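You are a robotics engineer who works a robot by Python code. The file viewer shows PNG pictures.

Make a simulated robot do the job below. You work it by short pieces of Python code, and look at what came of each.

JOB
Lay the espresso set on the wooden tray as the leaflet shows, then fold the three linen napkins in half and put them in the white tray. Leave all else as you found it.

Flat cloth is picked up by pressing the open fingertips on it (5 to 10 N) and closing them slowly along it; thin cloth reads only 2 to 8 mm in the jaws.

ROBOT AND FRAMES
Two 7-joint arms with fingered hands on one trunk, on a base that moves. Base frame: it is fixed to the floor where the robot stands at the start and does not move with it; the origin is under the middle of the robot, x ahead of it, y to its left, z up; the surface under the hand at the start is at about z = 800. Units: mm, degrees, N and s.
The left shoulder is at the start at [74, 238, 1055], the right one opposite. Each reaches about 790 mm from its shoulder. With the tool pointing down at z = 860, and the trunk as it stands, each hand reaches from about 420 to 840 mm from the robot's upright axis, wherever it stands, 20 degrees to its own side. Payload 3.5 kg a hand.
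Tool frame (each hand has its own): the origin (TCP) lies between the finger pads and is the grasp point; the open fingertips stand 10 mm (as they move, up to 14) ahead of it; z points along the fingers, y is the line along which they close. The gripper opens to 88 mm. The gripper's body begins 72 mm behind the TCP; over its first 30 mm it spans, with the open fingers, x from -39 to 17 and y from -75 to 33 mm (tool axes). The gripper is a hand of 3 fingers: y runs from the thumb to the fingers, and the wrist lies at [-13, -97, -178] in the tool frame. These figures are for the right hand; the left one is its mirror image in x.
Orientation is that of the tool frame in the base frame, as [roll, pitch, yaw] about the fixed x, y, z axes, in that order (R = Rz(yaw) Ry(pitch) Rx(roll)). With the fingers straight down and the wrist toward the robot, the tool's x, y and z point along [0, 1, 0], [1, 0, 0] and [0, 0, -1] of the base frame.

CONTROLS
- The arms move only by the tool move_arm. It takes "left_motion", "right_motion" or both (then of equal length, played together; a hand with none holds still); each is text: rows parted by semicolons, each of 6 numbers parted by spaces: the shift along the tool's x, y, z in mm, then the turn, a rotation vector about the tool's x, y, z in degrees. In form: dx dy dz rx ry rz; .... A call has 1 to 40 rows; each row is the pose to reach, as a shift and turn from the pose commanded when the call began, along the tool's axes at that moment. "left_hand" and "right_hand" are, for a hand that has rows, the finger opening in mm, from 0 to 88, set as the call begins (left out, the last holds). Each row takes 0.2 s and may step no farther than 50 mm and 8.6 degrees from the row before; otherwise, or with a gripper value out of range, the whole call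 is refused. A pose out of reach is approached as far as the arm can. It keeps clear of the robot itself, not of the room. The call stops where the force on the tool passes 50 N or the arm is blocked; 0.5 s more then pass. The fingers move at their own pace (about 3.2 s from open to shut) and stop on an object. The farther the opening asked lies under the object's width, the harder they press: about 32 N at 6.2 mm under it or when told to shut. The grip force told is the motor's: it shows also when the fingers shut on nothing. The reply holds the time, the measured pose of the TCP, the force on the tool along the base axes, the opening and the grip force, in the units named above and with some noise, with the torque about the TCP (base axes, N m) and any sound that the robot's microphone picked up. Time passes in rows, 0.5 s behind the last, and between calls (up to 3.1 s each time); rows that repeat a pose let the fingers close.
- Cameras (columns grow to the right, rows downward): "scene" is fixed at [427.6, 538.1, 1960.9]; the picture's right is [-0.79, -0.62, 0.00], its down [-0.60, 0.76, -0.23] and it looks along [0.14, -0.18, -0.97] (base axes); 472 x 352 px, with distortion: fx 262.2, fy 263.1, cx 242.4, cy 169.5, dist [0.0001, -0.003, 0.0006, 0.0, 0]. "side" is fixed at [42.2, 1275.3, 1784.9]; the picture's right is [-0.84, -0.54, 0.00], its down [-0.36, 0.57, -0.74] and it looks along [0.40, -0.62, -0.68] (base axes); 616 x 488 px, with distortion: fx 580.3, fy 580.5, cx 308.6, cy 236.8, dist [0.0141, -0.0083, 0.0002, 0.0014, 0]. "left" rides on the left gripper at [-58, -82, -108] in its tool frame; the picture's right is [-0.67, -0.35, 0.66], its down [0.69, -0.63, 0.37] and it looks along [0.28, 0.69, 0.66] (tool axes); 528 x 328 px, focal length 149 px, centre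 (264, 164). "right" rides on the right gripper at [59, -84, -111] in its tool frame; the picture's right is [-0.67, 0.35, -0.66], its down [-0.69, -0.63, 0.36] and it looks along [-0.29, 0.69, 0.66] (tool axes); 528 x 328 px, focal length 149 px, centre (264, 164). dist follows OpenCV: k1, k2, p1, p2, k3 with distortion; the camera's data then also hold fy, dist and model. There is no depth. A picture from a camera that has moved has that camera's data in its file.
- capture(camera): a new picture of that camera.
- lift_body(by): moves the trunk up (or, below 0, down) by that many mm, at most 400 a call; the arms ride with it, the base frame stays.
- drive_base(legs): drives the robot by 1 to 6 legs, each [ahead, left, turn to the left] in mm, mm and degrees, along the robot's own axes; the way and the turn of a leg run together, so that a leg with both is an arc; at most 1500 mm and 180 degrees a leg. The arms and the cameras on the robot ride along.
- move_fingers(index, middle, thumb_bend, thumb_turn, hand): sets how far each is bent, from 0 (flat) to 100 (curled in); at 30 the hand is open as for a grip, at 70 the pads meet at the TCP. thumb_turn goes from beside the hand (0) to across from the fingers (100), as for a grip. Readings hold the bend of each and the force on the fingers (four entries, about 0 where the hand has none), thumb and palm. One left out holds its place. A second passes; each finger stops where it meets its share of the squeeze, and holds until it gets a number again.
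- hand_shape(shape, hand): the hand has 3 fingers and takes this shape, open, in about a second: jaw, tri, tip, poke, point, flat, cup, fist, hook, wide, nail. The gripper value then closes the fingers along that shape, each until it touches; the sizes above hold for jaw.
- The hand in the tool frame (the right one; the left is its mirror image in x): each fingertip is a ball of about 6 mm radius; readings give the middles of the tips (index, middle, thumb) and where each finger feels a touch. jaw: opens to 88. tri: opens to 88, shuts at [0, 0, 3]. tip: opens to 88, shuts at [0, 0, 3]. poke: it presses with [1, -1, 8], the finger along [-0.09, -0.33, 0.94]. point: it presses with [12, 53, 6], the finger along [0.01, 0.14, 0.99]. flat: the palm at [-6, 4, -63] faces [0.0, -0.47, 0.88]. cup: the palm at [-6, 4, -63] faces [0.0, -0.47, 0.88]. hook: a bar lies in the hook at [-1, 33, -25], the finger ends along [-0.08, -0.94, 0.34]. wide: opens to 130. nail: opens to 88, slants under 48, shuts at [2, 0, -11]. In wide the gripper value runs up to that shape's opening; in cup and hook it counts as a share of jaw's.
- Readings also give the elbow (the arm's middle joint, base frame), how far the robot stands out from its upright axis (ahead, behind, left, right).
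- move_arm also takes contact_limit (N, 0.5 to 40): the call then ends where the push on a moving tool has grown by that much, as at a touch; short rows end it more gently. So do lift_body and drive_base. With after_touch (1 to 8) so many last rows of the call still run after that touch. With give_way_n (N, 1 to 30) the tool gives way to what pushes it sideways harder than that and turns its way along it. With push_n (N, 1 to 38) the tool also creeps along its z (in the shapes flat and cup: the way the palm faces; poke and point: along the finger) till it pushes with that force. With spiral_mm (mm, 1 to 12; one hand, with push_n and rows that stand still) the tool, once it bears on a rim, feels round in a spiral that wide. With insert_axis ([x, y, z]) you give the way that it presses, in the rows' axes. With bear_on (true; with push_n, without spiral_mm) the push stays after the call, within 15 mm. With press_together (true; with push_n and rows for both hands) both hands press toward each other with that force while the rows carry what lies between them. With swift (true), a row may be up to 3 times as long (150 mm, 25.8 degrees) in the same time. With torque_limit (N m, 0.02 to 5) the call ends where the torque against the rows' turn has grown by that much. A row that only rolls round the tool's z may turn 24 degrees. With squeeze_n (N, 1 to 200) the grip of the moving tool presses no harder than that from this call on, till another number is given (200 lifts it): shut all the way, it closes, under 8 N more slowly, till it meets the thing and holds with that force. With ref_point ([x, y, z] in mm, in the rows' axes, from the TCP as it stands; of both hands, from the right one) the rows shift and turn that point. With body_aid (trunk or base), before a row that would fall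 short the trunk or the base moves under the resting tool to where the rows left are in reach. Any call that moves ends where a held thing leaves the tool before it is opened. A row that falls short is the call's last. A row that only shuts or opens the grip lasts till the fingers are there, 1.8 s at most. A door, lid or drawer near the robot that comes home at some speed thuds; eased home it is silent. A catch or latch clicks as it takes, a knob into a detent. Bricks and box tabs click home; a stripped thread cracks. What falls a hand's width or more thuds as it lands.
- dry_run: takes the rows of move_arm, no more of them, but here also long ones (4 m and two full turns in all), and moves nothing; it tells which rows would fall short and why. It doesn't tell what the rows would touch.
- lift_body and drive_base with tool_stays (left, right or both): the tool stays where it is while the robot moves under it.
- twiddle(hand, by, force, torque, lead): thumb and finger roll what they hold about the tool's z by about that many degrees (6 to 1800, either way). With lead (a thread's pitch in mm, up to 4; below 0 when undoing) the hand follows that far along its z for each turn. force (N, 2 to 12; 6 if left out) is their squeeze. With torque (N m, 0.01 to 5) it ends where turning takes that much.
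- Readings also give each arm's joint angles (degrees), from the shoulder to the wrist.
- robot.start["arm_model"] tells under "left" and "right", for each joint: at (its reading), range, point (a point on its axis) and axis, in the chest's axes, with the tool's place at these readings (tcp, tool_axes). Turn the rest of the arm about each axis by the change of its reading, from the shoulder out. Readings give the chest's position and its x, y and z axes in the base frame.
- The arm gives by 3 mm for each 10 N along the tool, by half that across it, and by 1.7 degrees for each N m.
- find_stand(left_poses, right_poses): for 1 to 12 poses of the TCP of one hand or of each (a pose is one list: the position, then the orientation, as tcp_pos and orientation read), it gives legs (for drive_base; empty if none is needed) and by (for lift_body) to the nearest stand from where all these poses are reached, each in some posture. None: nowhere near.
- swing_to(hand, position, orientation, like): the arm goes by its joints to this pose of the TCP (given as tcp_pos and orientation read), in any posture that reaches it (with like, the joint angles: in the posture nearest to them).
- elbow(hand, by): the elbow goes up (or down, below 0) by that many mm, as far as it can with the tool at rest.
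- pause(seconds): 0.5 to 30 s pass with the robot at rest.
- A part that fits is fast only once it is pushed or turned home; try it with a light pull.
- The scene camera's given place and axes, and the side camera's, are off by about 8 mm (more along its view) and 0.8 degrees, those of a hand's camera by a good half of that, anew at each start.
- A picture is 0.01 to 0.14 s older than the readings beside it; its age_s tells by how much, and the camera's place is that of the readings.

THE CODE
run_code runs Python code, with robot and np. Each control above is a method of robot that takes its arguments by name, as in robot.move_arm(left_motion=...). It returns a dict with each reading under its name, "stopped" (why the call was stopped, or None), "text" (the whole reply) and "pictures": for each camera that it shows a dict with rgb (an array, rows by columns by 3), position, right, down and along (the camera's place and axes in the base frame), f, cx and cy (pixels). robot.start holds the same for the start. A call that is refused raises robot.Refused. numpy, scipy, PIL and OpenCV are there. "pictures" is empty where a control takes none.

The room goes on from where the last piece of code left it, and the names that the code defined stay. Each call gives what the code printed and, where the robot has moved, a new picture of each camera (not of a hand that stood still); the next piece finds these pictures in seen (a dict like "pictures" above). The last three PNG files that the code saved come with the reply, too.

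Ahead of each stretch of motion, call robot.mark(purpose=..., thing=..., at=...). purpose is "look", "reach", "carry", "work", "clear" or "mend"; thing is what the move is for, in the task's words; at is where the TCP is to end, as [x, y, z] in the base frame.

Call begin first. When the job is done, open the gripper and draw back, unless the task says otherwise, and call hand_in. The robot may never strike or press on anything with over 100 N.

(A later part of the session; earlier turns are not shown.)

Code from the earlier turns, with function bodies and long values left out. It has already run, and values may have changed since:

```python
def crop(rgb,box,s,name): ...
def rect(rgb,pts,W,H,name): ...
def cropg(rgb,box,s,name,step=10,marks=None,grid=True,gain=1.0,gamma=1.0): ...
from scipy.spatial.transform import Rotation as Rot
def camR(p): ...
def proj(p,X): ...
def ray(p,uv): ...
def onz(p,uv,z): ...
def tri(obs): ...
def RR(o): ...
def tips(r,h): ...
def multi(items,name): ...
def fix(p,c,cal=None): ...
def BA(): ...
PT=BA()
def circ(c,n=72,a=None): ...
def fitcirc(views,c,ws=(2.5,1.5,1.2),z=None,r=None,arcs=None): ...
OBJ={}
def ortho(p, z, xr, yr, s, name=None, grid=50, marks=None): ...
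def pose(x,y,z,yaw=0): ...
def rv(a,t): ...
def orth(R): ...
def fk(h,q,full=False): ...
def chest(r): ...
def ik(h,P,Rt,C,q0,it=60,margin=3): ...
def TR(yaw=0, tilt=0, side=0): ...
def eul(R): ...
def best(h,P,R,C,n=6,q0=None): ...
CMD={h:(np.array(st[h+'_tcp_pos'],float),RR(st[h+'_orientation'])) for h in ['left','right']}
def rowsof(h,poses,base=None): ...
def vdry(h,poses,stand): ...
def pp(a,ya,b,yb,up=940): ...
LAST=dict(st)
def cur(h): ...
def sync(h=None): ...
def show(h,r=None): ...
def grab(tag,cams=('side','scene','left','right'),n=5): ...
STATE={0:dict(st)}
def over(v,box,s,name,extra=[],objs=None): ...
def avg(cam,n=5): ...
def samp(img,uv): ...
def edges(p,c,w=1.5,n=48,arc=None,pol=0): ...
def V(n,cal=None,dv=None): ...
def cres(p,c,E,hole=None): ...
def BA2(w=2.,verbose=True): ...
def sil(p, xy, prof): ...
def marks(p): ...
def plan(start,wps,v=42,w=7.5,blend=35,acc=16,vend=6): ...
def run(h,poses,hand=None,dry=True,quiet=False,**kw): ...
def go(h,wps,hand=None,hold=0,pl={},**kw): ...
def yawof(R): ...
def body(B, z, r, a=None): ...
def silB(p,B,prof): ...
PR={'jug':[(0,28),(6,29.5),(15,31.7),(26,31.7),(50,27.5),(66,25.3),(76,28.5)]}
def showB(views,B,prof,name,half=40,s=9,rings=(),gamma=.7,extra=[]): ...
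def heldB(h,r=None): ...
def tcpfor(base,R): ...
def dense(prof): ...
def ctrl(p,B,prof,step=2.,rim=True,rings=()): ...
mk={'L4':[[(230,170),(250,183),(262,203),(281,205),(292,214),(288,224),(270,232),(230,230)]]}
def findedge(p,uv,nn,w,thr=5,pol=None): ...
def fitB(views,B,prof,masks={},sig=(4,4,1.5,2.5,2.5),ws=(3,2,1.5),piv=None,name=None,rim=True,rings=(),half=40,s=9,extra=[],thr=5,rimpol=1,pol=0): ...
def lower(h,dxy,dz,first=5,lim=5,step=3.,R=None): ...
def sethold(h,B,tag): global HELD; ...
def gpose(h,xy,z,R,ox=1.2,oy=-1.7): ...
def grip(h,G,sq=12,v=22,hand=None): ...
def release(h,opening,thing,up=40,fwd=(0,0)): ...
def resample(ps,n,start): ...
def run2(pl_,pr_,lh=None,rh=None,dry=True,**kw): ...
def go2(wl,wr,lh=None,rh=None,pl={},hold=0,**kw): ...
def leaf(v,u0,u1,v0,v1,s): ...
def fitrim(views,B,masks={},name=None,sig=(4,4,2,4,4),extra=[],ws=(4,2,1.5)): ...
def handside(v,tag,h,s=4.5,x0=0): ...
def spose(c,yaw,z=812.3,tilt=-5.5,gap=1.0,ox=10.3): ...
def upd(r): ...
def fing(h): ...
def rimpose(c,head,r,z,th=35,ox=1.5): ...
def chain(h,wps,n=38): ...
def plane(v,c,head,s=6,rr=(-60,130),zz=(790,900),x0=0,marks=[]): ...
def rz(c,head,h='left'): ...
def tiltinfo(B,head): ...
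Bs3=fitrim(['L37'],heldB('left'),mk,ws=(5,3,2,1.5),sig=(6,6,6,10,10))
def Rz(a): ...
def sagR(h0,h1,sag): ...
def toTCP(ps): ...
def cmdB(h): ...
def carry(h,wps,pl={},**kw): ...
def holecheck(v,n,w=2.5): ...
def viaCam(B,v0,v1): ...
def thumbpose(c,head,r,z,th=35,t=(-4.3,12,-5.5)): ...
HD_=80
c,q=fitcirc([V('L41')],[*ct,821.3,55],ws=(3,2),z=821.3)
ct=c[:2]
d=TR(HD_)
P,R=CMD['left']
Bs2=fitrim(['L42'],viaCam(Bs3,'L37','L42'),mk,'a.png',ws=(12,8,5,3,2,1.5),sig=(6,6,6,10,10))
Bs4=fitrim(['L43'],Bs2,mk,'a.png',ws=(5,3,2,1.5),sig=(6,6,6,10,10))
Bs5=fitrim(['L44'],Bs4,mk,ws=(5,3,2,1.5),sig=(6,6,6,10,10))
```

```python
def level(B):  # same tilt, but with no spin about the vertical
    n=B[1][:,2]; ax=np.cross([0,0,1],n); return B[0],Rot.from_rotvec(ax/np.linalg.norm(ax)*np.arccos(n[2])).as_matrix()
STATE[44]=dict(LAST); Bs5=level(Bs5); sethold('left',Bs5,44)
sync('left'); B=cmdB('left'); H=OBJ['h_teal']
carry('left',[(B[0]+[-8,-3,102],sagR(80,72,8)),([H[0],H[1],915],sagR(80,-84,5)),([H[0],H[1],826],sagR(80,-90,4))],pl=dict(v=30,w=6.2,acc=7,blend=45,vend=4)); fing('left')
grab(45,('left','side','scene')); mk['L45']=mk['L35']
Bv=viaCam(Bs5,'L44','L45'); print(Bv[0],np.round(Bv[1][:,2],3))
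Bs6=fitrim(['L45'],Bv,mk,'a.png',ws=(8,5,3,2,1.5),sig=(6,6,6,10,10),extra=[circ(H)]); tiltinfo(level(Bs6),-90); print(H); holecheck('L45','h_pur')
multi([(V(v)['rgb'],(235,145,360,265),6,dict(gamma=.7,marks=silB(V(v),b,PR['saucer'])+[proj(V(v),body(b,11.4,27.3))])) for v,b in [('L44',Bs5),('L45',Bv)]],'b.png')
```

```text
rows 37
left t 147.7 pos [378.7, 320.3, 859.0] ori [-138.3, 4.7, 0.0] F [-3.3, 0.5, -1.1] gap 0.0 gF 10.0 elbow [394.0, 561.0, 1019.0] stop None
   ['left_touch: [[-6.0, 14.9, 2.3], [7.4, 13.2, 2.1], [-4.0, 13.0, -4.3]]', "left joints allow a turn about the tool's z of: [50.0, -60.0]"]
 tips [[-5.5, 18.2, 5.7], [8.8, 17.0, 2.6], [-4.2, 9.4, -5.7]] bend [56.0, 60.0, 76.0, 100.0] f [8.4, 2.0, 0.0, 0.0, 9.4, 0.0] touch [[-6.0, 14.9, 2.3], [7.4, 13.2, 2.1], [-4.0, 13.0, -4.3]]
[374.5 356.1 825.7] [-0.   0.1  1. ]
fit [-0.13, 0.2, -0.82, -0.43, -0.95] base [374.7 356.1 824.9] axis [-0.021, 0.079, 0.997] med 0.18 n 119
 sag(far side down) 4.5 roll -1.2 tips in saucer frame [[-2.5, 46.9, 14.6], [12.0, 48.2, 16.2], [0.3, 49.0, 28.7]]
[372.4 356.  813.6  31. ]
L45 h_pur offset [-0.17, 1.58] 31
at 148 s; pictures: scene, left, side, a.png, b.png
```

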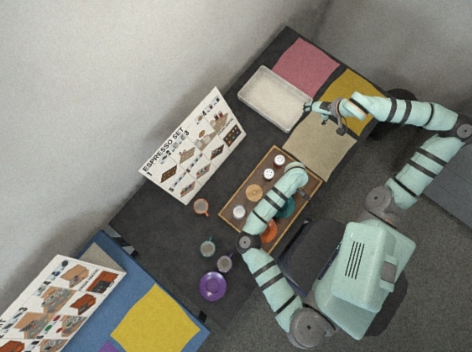

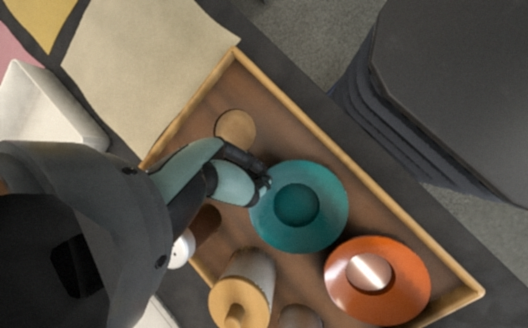

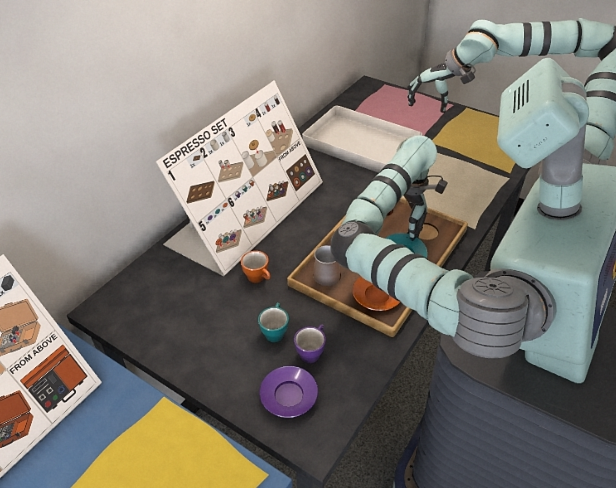

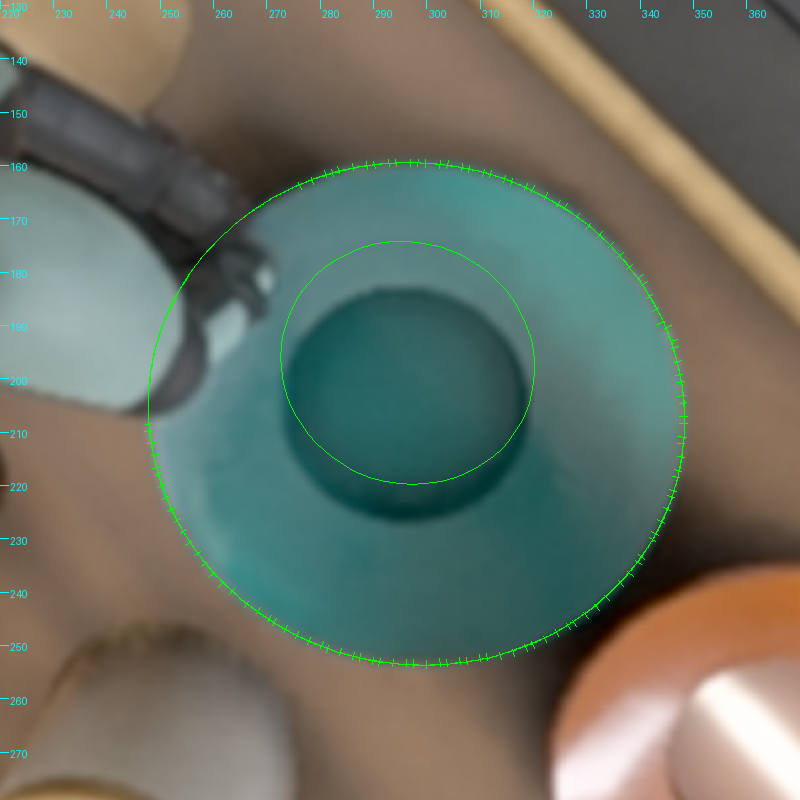

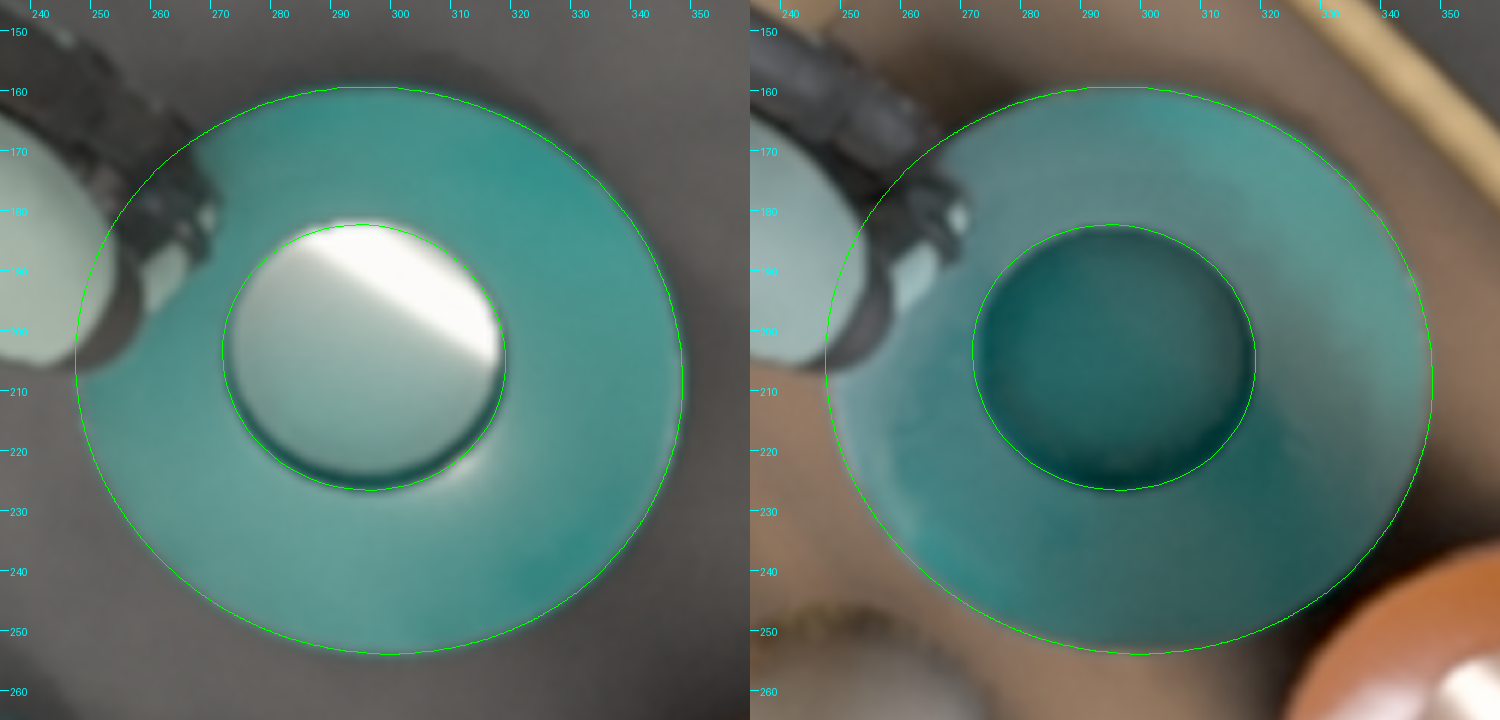

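```python
est=(Bv[0]+Bs6[0])/2; sethold('left',(est,Bv[1]),45)
lower('left',(-2.6,0.4),est[2]-807.0,first=6,step=2.5); fing('left')
print(tips(LAST,'left')[:,2])
grab(46,('left','side')); mk['L46']=mk['L35']
Bs7=fitrim(['L46'],heldB('left'),mk,'a.png',ws=(5,3,2,1.5),sig=(6,6,6,10,10),extra=[circ(H)]); tiltinfo(level(Bs7),-90); holecheck('L46','h_pur')
```

```text
left t 149.3 pos [376.8, 321.0, 840.7] ori [-138.3, 4.7, 0.0] F [-2.1, -1.2, -1.0] gap 0.0 gF 10.2 elbow [390.0, 562.0, 1005.0] stop None
   ['left_touch: [[-6.1, 15.3, 1.2], [8.0, 12.6, 2.0], [-3.2, 11.5, -3.6]]', "left joints allow a turn about the tool's z of: [50.0, -60.0]"]
[[-5.5, 18.2, 5.7], [8.8, 17.0, 2.6], [-4.2, 9.4, -5.7]] [[-6.1, 15.3, 1.2], [8.0, 12.6, 2.0], [-3.2, 11.5, -3.6]]
 tips [[-5.5, 18.2, 5.7], [8.8, 17.0, 2.6], [-4.2, 9.4, -5.7]] bend [57.0, 60.0, 76.0, 100.0] f [8.5, 2.2, 0.0, 0.1, 9.9, 0.0] touch [[-6.1, 15.3, 1.2], [8.0, 12.6, 2.0], [-3.2, 11.5, -3.6]]
[824.8 826.8 839.1]
fit [-0.04, 0.84, 1.29, 1.53, 0.22] base [372.6 358.2 808.3] axis [-0.0, 0.045, 0.999] med 0.13 n 121
 sag(far side down) 2.6 roll -0.0 tips in saucer frame [[-2.6, 47.7, 14.5], [11.9, 48.9, 16.3], [-0.1, 49.3, 28.6]]
L46 h_pur offset [0.14, 1.58] 25
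at 149 s; pictures: scene, left, side, a.png
```

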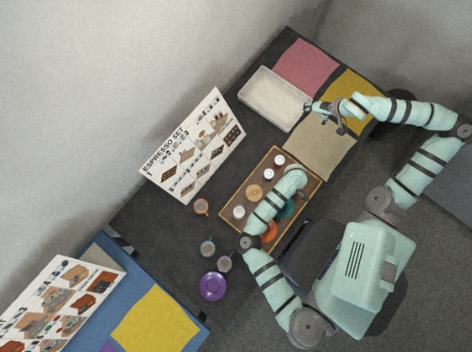

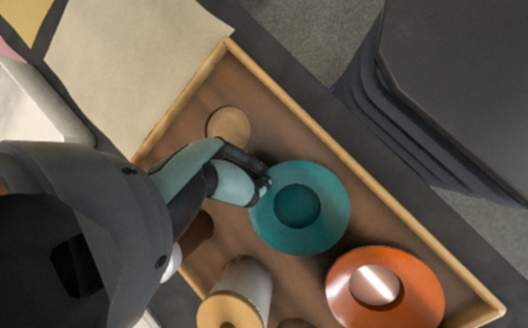

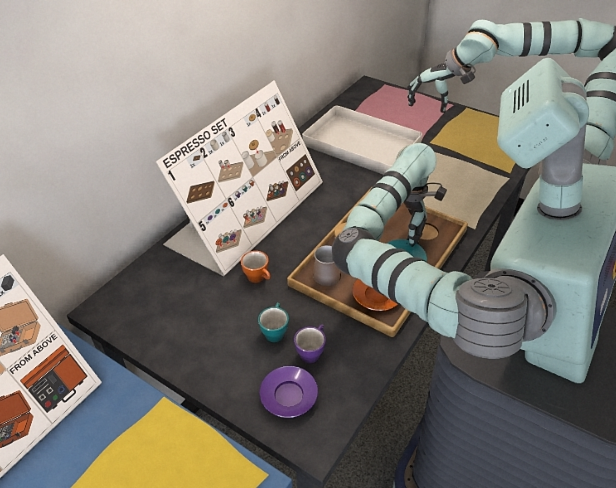

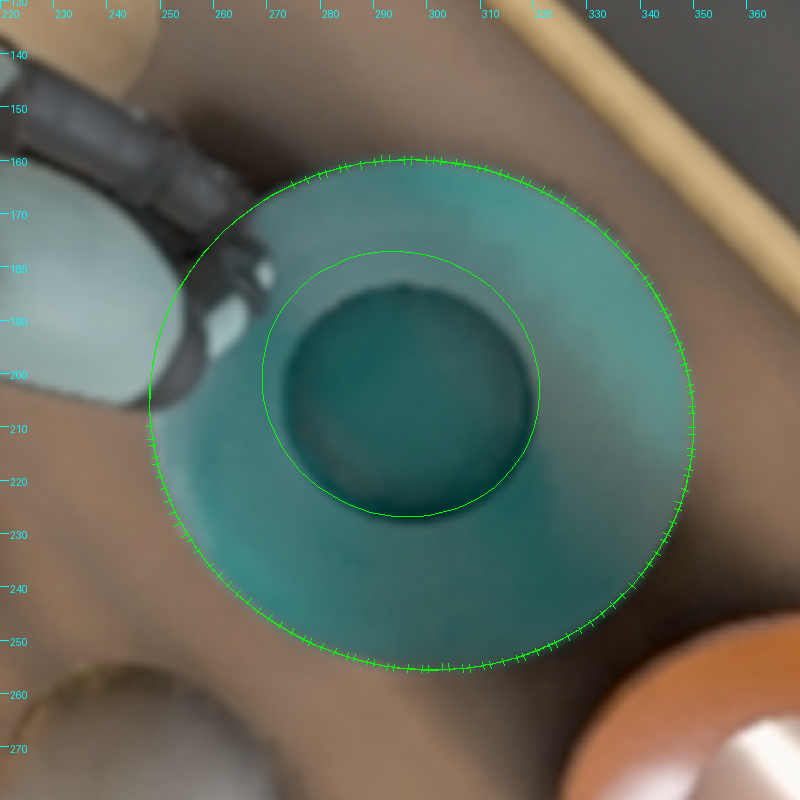

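```python
robot.mark(purpose='clear',thing='teal saucer',at=[377,298,950])
r=upd(robot.move_fingers(index=53,middle=53,hand='left')); show('left'); fing('left')
P,R=CMD['left']; d=TR(-90)
go('left',[(P+d[:,1]*19+[0,0,1],R),(P+d[:,1]*22+[0,0,60],R),([400,330,955],TR(-70,-35))],pl=dict(v=24,acc=6,blend=6,vend=10)); fing('left')
grab(47,('left','side','scene')); mk['L47']=mk['L35']
Bt=fitrim(['side47','scene47'],(np.r_[H[:2],807.6],np.eye(3)),mk,'a.png',ws=(2,1.5),sig=(6,6,6,10,10),extra=[circ(H)])
# wooden tray's wall
for nm,a,b in [('far-left',(33,983),(590,511)),('near-left',(505,1222),(888,755)),('far-right',(418,567),(925,88))]:
    print(nm,tri([(V('side0'),np.array(a)/4.5+[280,60]),(V('scene0'),np.array(b)/6+[119.5,129.5])]))
ortho(V('scene0'),824,(270,590),(120,580),3,'b.png',grid=20)
```

```text
left t 150.6 pos [376.6, 319.0, 841.5] ori [-138.4, 4.7, 0.0] F [-1.9, -4.0, 0.9] gap 0.7 gF 3.9 elbow [390.0, 561.0, 1006.0] stop None
 tips [[-7.3, 18.3, 6.7], [9.4, 21.1, 5.9], [-4.3, 7.5, -4.4]] bend [54.0, 55.0, 81.0, 100.0] f [5.1, 0.0, 0.0, 0.1, 3.3, 0.0] touch [[-6.9, 16.3, -4.1], None, [-3.1, 11.6, -2.1]]
left t 151.3 pos [376.3, 309.9, 841.4] ori [-138.2, 4.7, 0.0] F [-1.8, -0.3, 1.1] gap 3.9 gF 1.0 elbow [387.0, 551.0, 1007.0] stop stopped in row 2 (left hand): the held thing left the tool; the commanded pose is now the measured one
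   ['left_touch: [[-1.7, 28.3, 11.1], [9.8, 38.8, -1.8], -]', "left joints allow a turn about the tool's z of: [50.0, -60.0]", 'stopped in row 2 (left hand): the held thing left the tool; the commanded pose is now the measured one']
 tips [[-5.6, 24.5, 5.1], [9.0, 23.0, 2.5], [-4.0, 8.9, -4.5]] bend [51.0, 54.0, 80.0, 100.0] f [0.8, 1.0, 0.0, 0.0, 0.0, 0.0] touch [[-1.7, 28.3, 11.1], [9.8, 38.8, -1.8], None]
fit [0.45, 0.22, 1.05, 1.85, 0.71] base [372.6 356.9 808.7] axis [0.012, -0.032, 0.999] med 0.17 n 65
far-left (array([560.6, 554.2, 825.7]), [array([-0.1, -0. ]), array([0.1, 0. ])])
near-left (array([295.9, 556.7, 821.3]), [array([0.8, 0. ]), array([-0.4, -0.1])])
far-right (array([559.3, 153. , 822.4]), [array([-0.5, -0. ]), array([0.3, 0. ])])
at 151 s; pictures: scene, left, side, a.png, b.png
```

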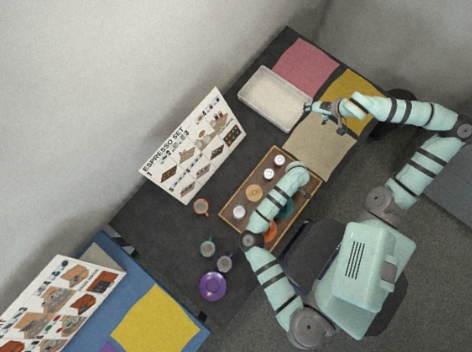

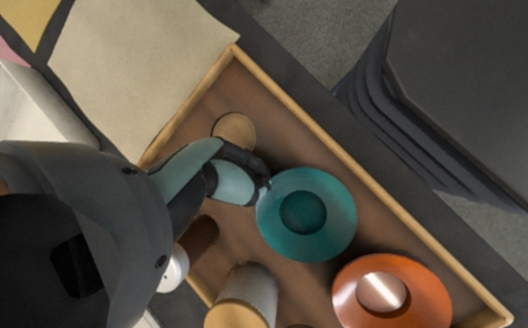

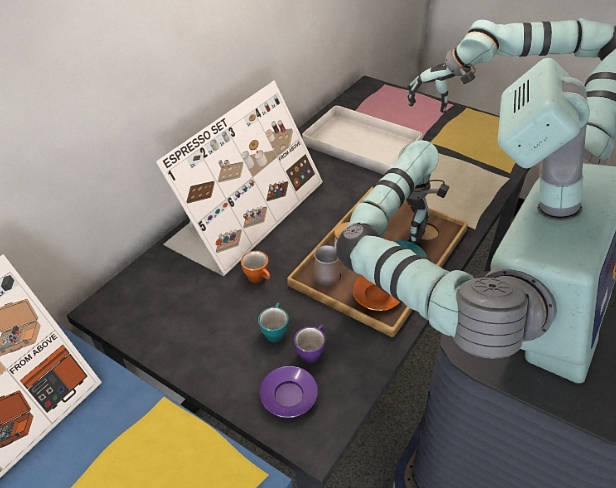

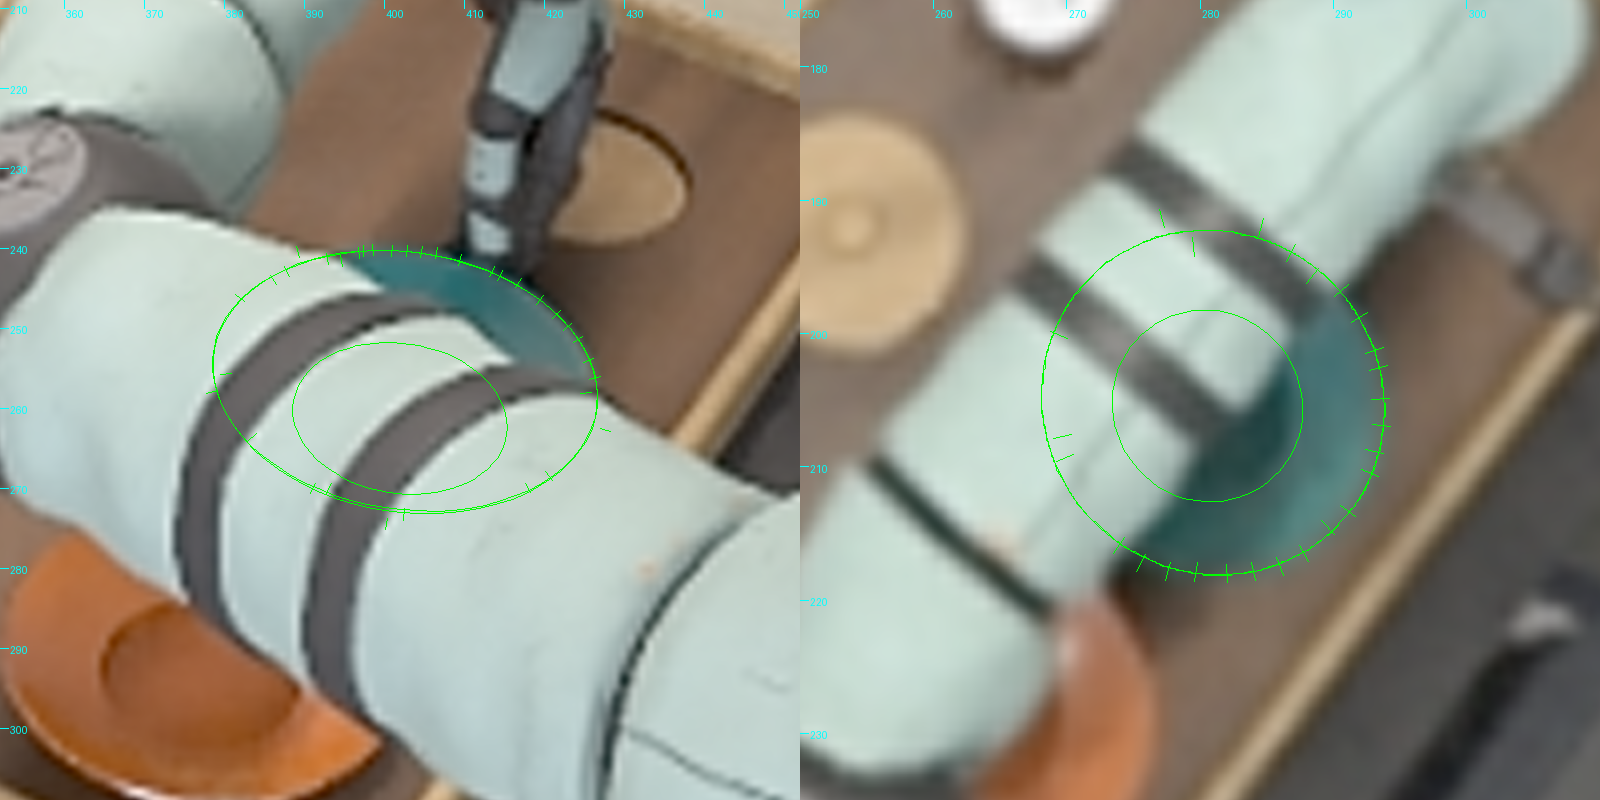

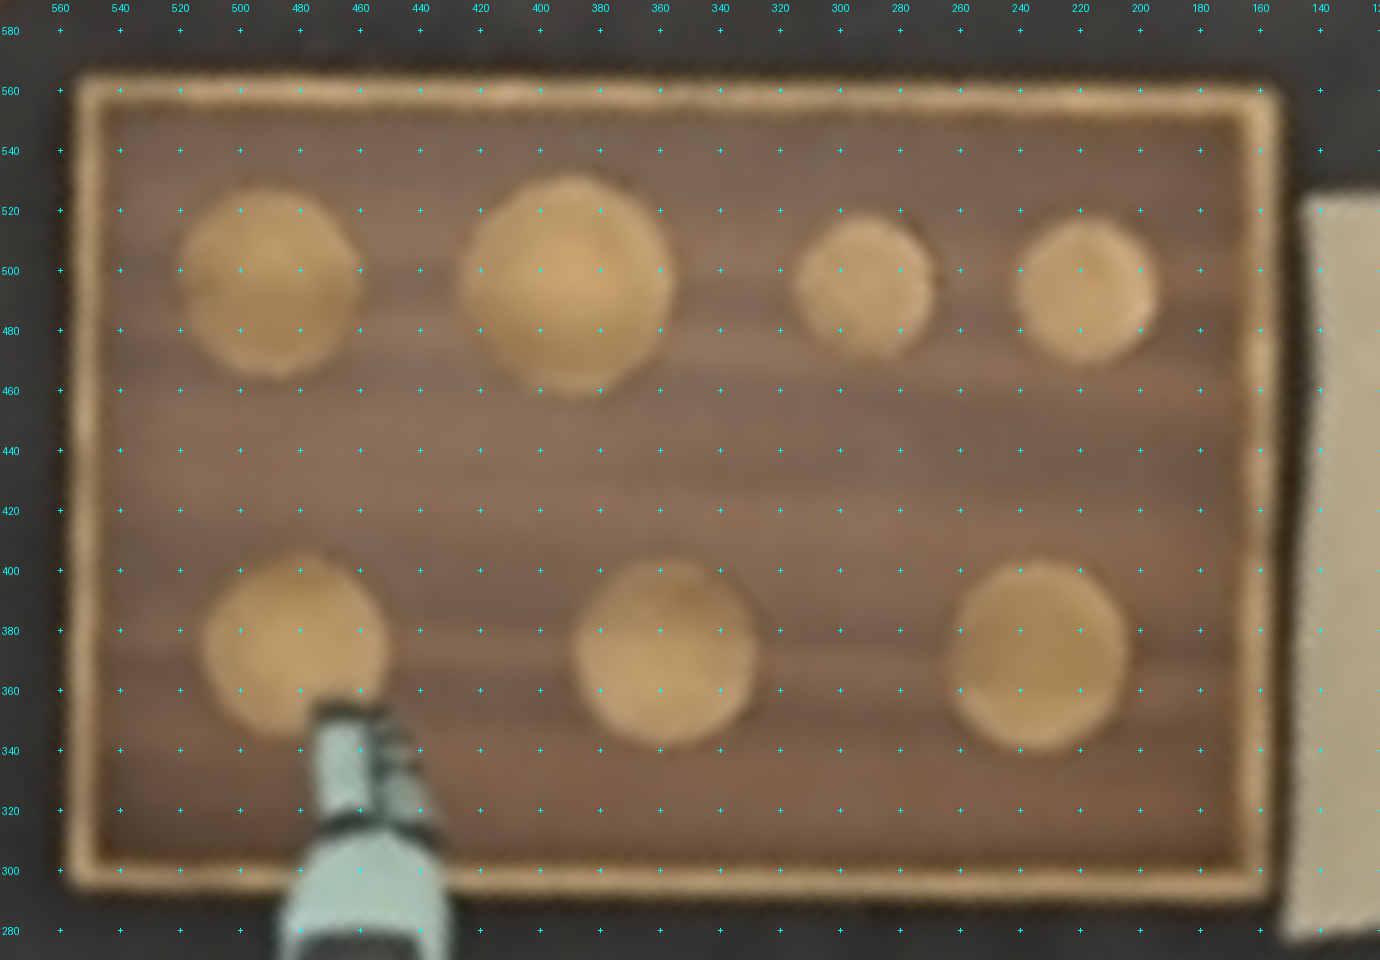

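```python
sync('left'); P,R=CMD['left']
go('left',[(P+d[:,1]*9+[0,0,2],R),(P+d[:,1]*13+[0,0,65],R),([400,340,955],TR(-70,-35))],pl=dict(v=28,acc=7,blend=5,vend=10)); fing('left')
grab(48,('left','side','scene')); mk['L48']=mk['L35']
Bt=fitrim(['L48'],(np.r_[H[:2],807.6],np.eye(3)),mk,'a.png',ws=(3,2,1.5),sig=(6,6,6,10,10),extra=[circ(H)])
def vchain(h,wps,stand,n=38):
    x0,y0,a0=LAST['robot x, y, heading']; M=Rz(a0-stand[2])
    w=[(M@(np.array(P,float)-[stand[0],stand[1],0])+[x0,y0,0],M@R) for P,R in wps]
    try: return chain(h,w,n)
    except robot.Refused as e: return 'REF '+str(e)[:150]
cp=OBJ['s_pur']; Hp=OBJ['h_pur']
for stand in [(14.4,415.8,.4),(0,300,0),(-20,260,0),(-30,220,0)]:
    print(stand)
    for hd in (0,30):
        print(' pur',hd,vchain('left',[rimpose([430,600],(hd-70)/2,30,950),rimpose(cp,hd,40,930),rimpose(cp,hd,30,828),rimpose(cp,hd,30,930),rimpose(Hp,-35,30,930),rimpose(Hp,-35,30,840)],stand))
```

```text
left t 153.6 pos [399.9, 340.2, 955.1] ori [-145.2, 0.1, 19.9] F [-2.3, -0.8, -1.9] gap 2.6 gF 0.0 elbow [412.0, 607.0, 1098.0] stop None
   ["left joints allow a turn about the tool's z of: [50.0, -60.0]"]
 tips [[-4.5, 24.3, 4.5], [8.8, 25.1, 3.0], [-4.0, 8.9, -4.5]] bend [53.0, 53.0, 80.0, 100.0] f [0.0, 0.1, 0.0, 0.0, 0.0, 0.1] touch None
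fit [0.57, 1.75, -0.54, 1.03, 6.32] base [370.6 358.1 807.2] axis [0.11, -0.018, 0.994] med 0.11 n 94
(14.4, 415.8, 0.4)
 pur 0 every row is in reach
 pur 30 every row is in reach
(0, 300, 0)
 pur 0 every row is in reach
 pur 30 every row is in reach
(-20, 260, 0)
 pur 0 every row is in reach
 pur 30 every row is in reach
(-30, 220, 0)
 pur 0 every row is in reach
 pur 30 every row is in reach
at 154 s; pictures: scene, left, side, a.png
```

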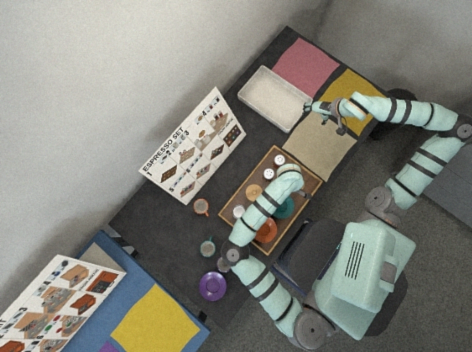

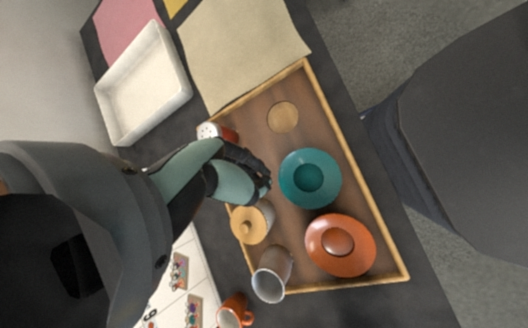

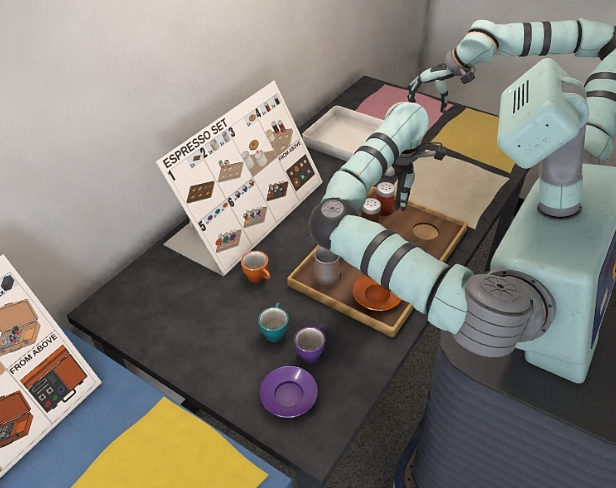

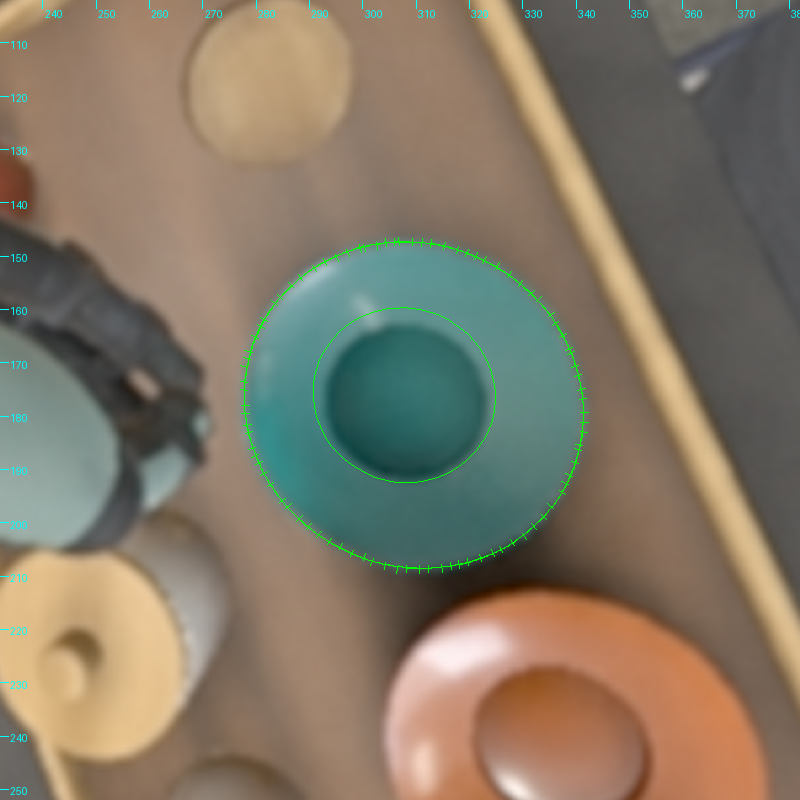

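```python
robot.mark(purpose='reach',thing='purple saucer',at=[429,789,828])
r=upd(robot.move_fingers(index=47,middle=47,hand='left')); fing('left')
sync('left'); P,R=CMD['left']
HD_=-5; A=thumbpose(cp,HD_,55.5,832)
go('left',[([470,600,950],TR(-30,-35)),(A[0]+[0,0,85],A[1]),A],pl=dict(v=44,w=8,blend=45,vend=4)); fing('left')
grab(49,('left','side','scene'))
c,q=fitcirc([V('L49')],[*cp[:2],821.3,55],ws=(3,2),z=821.3); print(c,q); print(rz(c,HD_))
Bt=fitrim(['side49','scene49'],(np.r_[H[:2],807.6],np.eye(3)),mk,'a.png',ws=(2,1.5),sig=(6,6,6,10,10),extra=[circ(H)])
```

```text
tips [[-4.7, 30.9, 3.6], [9.5, 31.3, 2.2], [-4.0, 8.9, -4.5]] bend [47.0, 47.0, 81.0, 100.0] f [0.0, 0.0, 0.0, 0.1, 0.1, 0.1] touch None
left t 158.7 pos [441.1, 788.2, 835.2] ori [-145.1, 0.0, 85.0] F [1.1, -0.4, -0.1] gap 8.7 gF 0.1 elbow [214.0, 936.9, 1088.0] stop None
   ["left joints allow a turn about the tool's z of: [70.0, -110.0]"]
 tips [[-4.7, 30.9, 3.6], [9.5, 31.3, 2.2], [-4.0, 8.9, -4.5]] bend [47.0, 47.0, 81.0, 100.0] f [0.0, 0.1, 0.0, 0.0, 0.0, 0.0] touch None
[399.8 787.1 821.3  54.3] 0.12
[[ -0.   64.3 814.6]
 [ 14.2  65.4 815.5]
 [  0.7  50.9 833.8]]
fit [0.65, 0.49, 0.15, 0.08, -0.38] base [373.2 356.5 807.8] axis [-0.007, -0.001, 1.0] med 0.11 n 101
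at 159 s; pictures: scene, left, side, a.png
```

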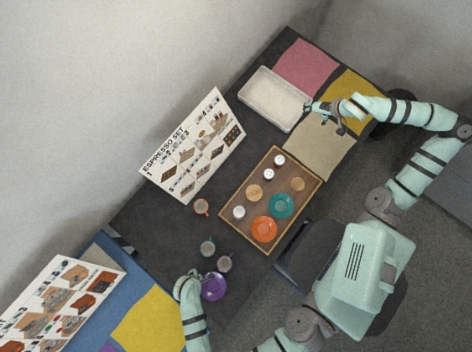

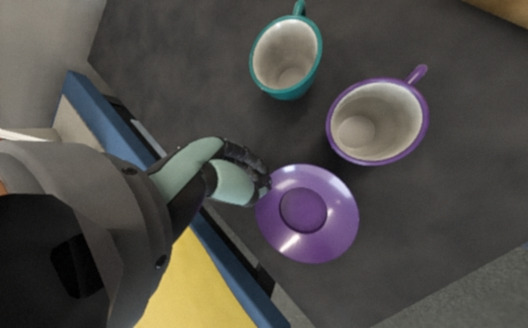

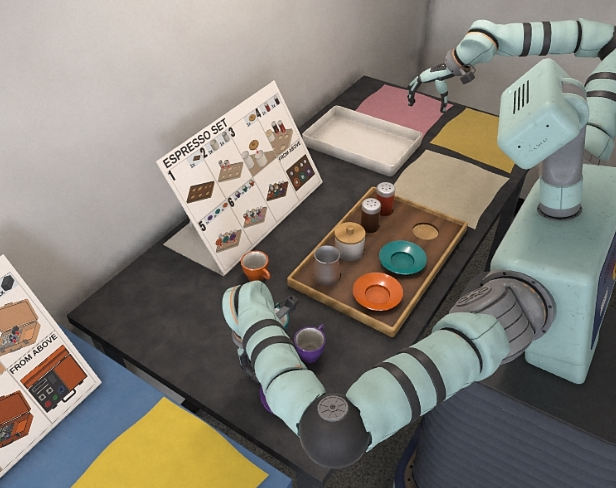

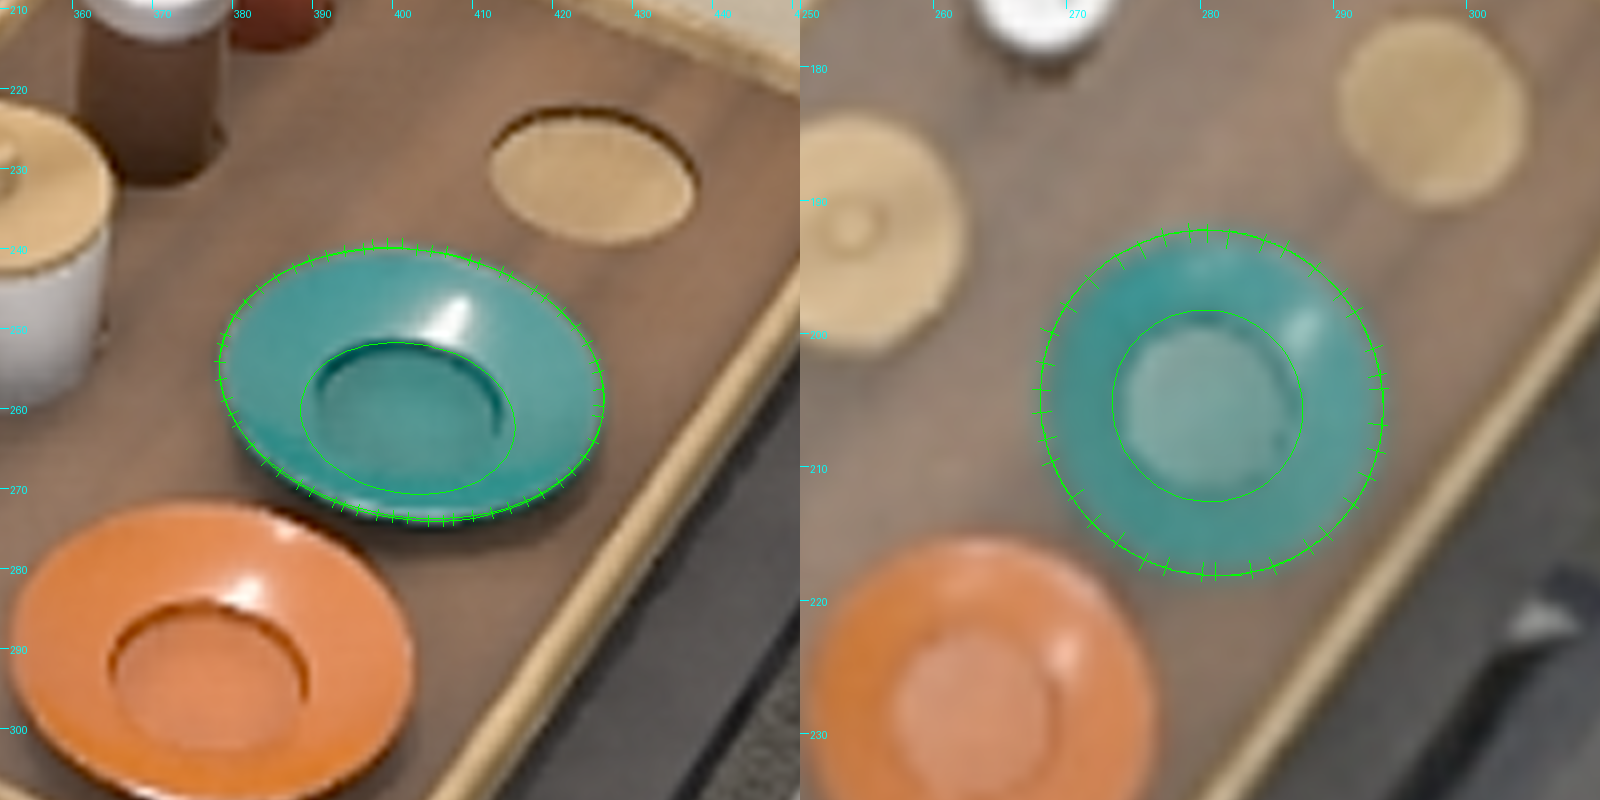

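```python
import inspect
show('left'); 
print(c, cp, HD_)
print({k:v for k,v in OBJ.items()})
print(PT)
```

```text
left t 158.7 pos [441.1, 788.2, 835.2] ori [-145.1, 0.0, 85.0] F [1.1, -0.4, -0.1] gap 8.7 gF 0.1 elbow [214.0, 936.9, 1088.0] stop None
[399.8 787.1 821.3  54.3] [400.  787.2 821.7  55. ] -5
{'s_teal': array([664. , 690. , 821.7,  55.2]), 'bowl': array([708.2, 708.3, 858.1,  35.5]), 'jug': array([711.9, 813.7, 875.4,  28.6]), 's_or': array([589.4, 797.7, 821.7,  55.1]), 's_pur': array([400. , 787.2, 821.7,  55. ]), 'lid': array([613.1, 678.7, 812.2,  35.9]), 'c_or': array([638.6, 569.9, 855.2,  30.7]), 'c_teal': array([507.1, 684.2, 854.8,  29.9]), 'c_pur': array([417. , 687.9, 855.5,  29.7]), 'darktop': array([639.8, 322.2, 879.1,  22. ]), 'redtop': array([330.7, 638.8, 879.8,  22. ]), 'h_red': array([493.7, 214.7, 813.6,  23.4]), 'h_dark': array([494.6, 289.6, 813.6,  23.5]), 'h_bowl': array([495.7, 389.3, 813.6,  36.1]), 'h_jug': array([496.9, 489.4, 813.5,  31. ]), 'h_pur': array([370.8, 230.9, 813.6,  31. ]), 'h_teal': array([372.4, 356. , 813.6,  31. ]), 'h_or': array([373.4, 480.8, 813.7,  31. ])}
{'tabFR': array([ 894.8, -415.1,  798.7]), 'pFR': array([ 804.7, -394.7,  800.9]), 'pNR': array([ 550.9, -392.1,  800.1]), 'yFR': array([ 510.7, -398.3,  800.5]), 'yNR': array([ 258.1, -378.1,  800.6]), 'yNL': array([ 275. , -128.8,  800.8]), 'yFL': array([ 528.2, -149.1,  800.3]), 'bFR': array([ 522.4, -112.2,  800.7]), 'bNR': array([ 268.8, -106.7,  800.6]), 'h_red': array([493.8, 213. , 811.2]), 'h_dark': array([494.9, 288.3, 811.7]), 'h_bowl': array([496.4, 387.7, 810.5]), 'h_jug': array([496.5, 488.9, 811.7]), 'h_pur': array([370. , 229.7, 812.7]), 'h_teal': array([371.8, 354.9, 812.1]), 'h_or': array([372.6, 480. , 812.3]), 'lTL': array([ 851.8,  605.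 , 1065.3]), 'lTR': array([ 844.3,  185.3, 1065.6]), 'lBR': array([694.3, 186.8, 802.8]), 'lBL': array([703.6, 608. , 800.7]), 'darktop': array([639.9, 322.4, 879.1]), 'redtop': array([330.5, 638.9, 879.8]), 'knob': array([612.3, 678.6, 825.2]), 'bFL': array([526.1, 137.6, 800.6])}
at 159 s; pictures: none, as the robot has not moved
```

```python
print(rz(c,HD_))
print(cur('left'))
print(LAST.keys())
print(Bs3)
print(mk.keys())
```

```text
[[ -0.   64.3 814.6]
 [ 14.2  65.4 815.5]
 [  0.7  50.9 833.8]]
(array([441.1, 788.2, 835.2]), array([[ 0.1,  0.8, -0.6],
       [ 1. , -0.1,  0. ],
       [ 0. , -0.6, -0.8]]))
dict_keys(['stopped', 'text', 'clock', 'left_tcp_pos', 'left_orientation', 'left_force', 'left_torque', 'left_finger_gap', 'left_finger_force', 'left_shape', 'left_bend', 'left_finger forces', 'left_fingertips', 'left_joint angles', 'left_elbow', 'right_tcp_pos', 'right_orientation', 'right_force', 'right_torque', 'right_finger_gap', 'right_finger_force', 'right_shape', 'right_bend', 'right_finger forces', 'right_fingertips', 'right_joint angles', 'right_elbow', 'trunk travel left (down, up)', 'robot x, y, heading', 'stands out', 'chest position', 'chest axes', 'pictures', 'arm_model', "left joints allow a turn about the tool's z of", 'left_mean force', 'right_mean force', "right joints allow a turn about the tool's z of", 'stopped in row 6 (right hand)', 'stopped in row 4 (left hand)', 'stopped in row 2 (left hand)'])
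(array([589.9, 797.1, 809.7]), array([[ 1. ,  0. , -0. ],
       [-0. ,  1. , -0.2],
       [ 0. ,  0.2,  1. ]]))
dict_keys(['L4', 'L5', 'L7', 'L8', 'L9', 'L11', 'L12', 'L13', 'R15', 'R16', 'R17', 'R18', 'R19', 'R20', 'L25', 'L26', 'L27', 'L28', 'L29', 'L30', 'L35', 'L36', 'L37', 'L38', 'scene38', 'L39', 'L40', 'scene40', 'L41', 'L42', 'L43', 'L44', 'L45', 'L46', 'L47', 'L48'])
at 159 s; pictures: none, as the robot has not moved
```

```python
sync('left'); P,R=CMD['left']; d=TR(HD_)[:,1]
T=P-12*d+[0,0,-6.3]
robot.mark(purpose='reach',thing='purple saucer',at=[round(float(v)) for v in T])
run('left',[(P-3.5*d+[0,0,-3.6],R),(P-8*d+[0,0,-5.6],R),(T,R)],contact_limit=6)
print(rz(c,HD_))
r=upd(robot.move_fingers(index=66,hand='left')); print(fing('left')); print(rz(c,HD_))
r=upd(robot.move_fingers(middle=59,hand='left')); print(fing('left')); print(rz(c,HD_)); show('left')
grab(50)
```

```text
left t 159.7 pos [428.8, 789.5, 827.9] ori [-145.1, 0.0, 85.0] F [-0.1, -0.8, -1.5] gap 8.7 gF 0.1 elbow [206.0, 940.0, 1092.0] stop None
   ["left joints allow a turn about the tool's z of: [70.0, -110.0]"]
[[  0.2  51.9 807.3]
 [ 14.4  53.1 808.2]
 [  0.9  38.5 826.5]]
 tips [[-4.8, 11.9, 3.7], [9.5, 31.3, 2.2], [-2.7, 2.8, -3.5]] bend [63.0, 47.0, 81.0, 100.0] f [11.2, 0.0, 0.0, 0.1, 11.6, 0.1] touch [[-5.7, 10.1, 1.2], None, [-3.0, 6.5, 0.3]]
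None
[[ -0.2  36.7 818.4]
 [ 14.1  53.5 808.5]
 [  1.9  33.4 829.6]]
 tips [[-5.1, 13.3, 4.2], [8.9, 18.0, 2.6], [-2.9, 4.3, -2.1]] bend [63.0, 59.0, 77.0, 100.0] f [12.7, 0.0, 0.0, 0.0, 13.2, 0.0] touch [[-5.3, 10.7, 1.2], None, [-3.8, 6.6, -0.1]]
None
[[ -0.4  37.6 817.2]
 [ 13.6  42.3 815.8]
 [  1.8  33.8 827.6]]
left t 161.8 pos [429.2, 789.3, 828.3] ori [-145.0, 0.0, 85.0] F [0.5, -1.0, -1.0] gap 0.0 gF 13.1 elbow [206.0, 940.0, 1091.0] stop None
at 162 s; pictures: scene, left, side
```

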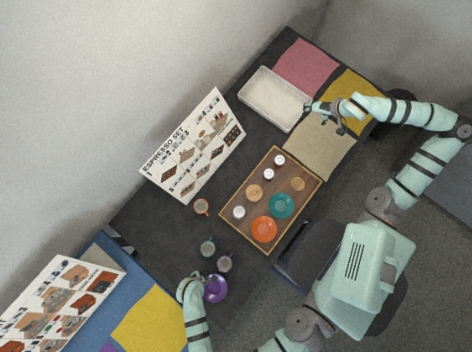

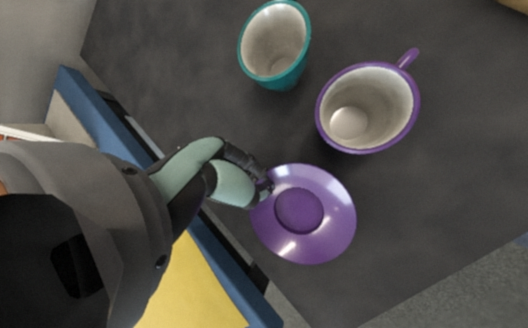

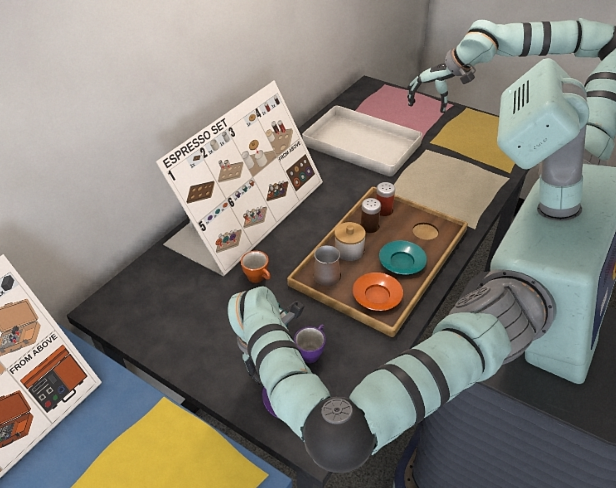

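```python
for t in [35,36,37,38,44,45,46,47,48,50]:
    if t in STATE:
        r=STATE[t]; print(t,r['left_tcp_pos'],r['left_bend'],r['left_finger forces'],r['left_fingertips'])
B=fitrim(['L50'],viaCam(Bs3,'L37','L50'),{'L50':mk['L35']},name='a.png')
print(B, tiltinfo(B,HD_))
```

```text
35 [606.2, 821.9, 828.7] [57.0, 47.0, 80.0, 100.0] [14.9, 0.0, 0.0, 0.1, 16.0, 0.1] [[-6.1, 17.4, 4.7], [8.9, 32.0, 3.0], [-2.3, 9.0, -3.1]]
36 [605.6, 822.0, 845.6] [56.0, 60.0, 81.0, 100.0] [13.8, 4.6, 0.0, 0.0, 16.9, 0.1] [[-5.5, 18.3, 5.8], [8.0, 17.1, 3.2], [-4.7, 10.2, -4.9]]
37 [605.7, 822.1, 845.4] [56.0, 60.0, 81.0, 100.0] [13.7, 4.7, 0.0, 0.0, 16.9, 0.0] [[-5.5, 18.3, 5.8], [8.0, 17.1, 3.2], [-4.7, 10.2, -4.9]]
38 [381.6, 446.8, 858.4] [56.0, 60.0, 81.0, 100.0] [13.8, 4.5, 0.1, 0.0, 16.8, 0.0] [[-5.5, 18.3, 5.8], [8.0, 17.1, 3.2], [-4.7, 10.2, -4.9]]
44 [667.1, 719.4, 847.5] [57.0, 60.0, 76.0, 100.0] [8.6, 2.0, 0.1, 0.0, 9.4, 0.0] [[-5.5, 18.2, 5.7], [8.8, 17.0, 2.6], [-4.2, 9.4, -5.7]]
45 [378.7, 320.3, 859.0] [56.0, 60.0, 76.0, 100.0] [8.4, 2.0, 0.0, 0.0, 9.4, 0.0] [[-5.5, 18.2, 5.7], [8.8, 17.0, 2.6], [-4.2, 9.4, -5.7]]
46 [376.8, 321.0, 840.7] [57.0, 60.0, 76.0, 100.0] [8.5, 2.2, 0.0, 0.1, 9.9, 0.0] [[-5.5, 18.2, 5.7], [8.8, 17.0, 2.6], [-4.2, 9.4, -5.7]]
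47 [376.3, 309.9, 841.4] [51.0, 54.0, 80.0, 100.0] [0.8, 1.0, 0.0, 0.0, 0.0, 0.0] [[-5.6, 24.5, 5.1], [9.0, 23.0, 2.5], [-4.0, 8.9, -4.5]]
48 [399.9, 340.2, 955.1] [53.0, 53.0, 80.0, 100.0] [0.0, 0.1, 0.0, 0.0, 0.0, 0.1] [[-4.5, 24.3, 4.5], [8.8, 25.1, 3.0], [-4.0, 8.9, -4.5]]
50 [429.2, 789.3, 828.3] [63.0, 59.0, 77.0, 100.0] [12.7, 0.0, 0.0, 0.0, 13.2, 0.0] [[-5.1, 13.3, 4.2], [8.9, 18.0, 2.6], [-2.9, 4.3, -2.1]]
fit [-11.62, 4.96, 1.22, -6.82, -13.81] base [392.8 791.3 795. ] axis [-0.396, 0.026, 0.918] med 0.47 n 54
 sag(far side down) 23.4 roll -0.5 tips in saucer frame [[38.3, 32.5, 2.6], [49.6, 23.4, -0.7], [40.2, 31.0, 13.5]]
(array([392.8, 791.3, 795. ]), array([[ 0.5,  0.7, -0.4],
       [-0.8,  0.6,  0. ],
       [ 0.3,  0.3,  0.9]])) None
at 162 s; pictures: a.png
```

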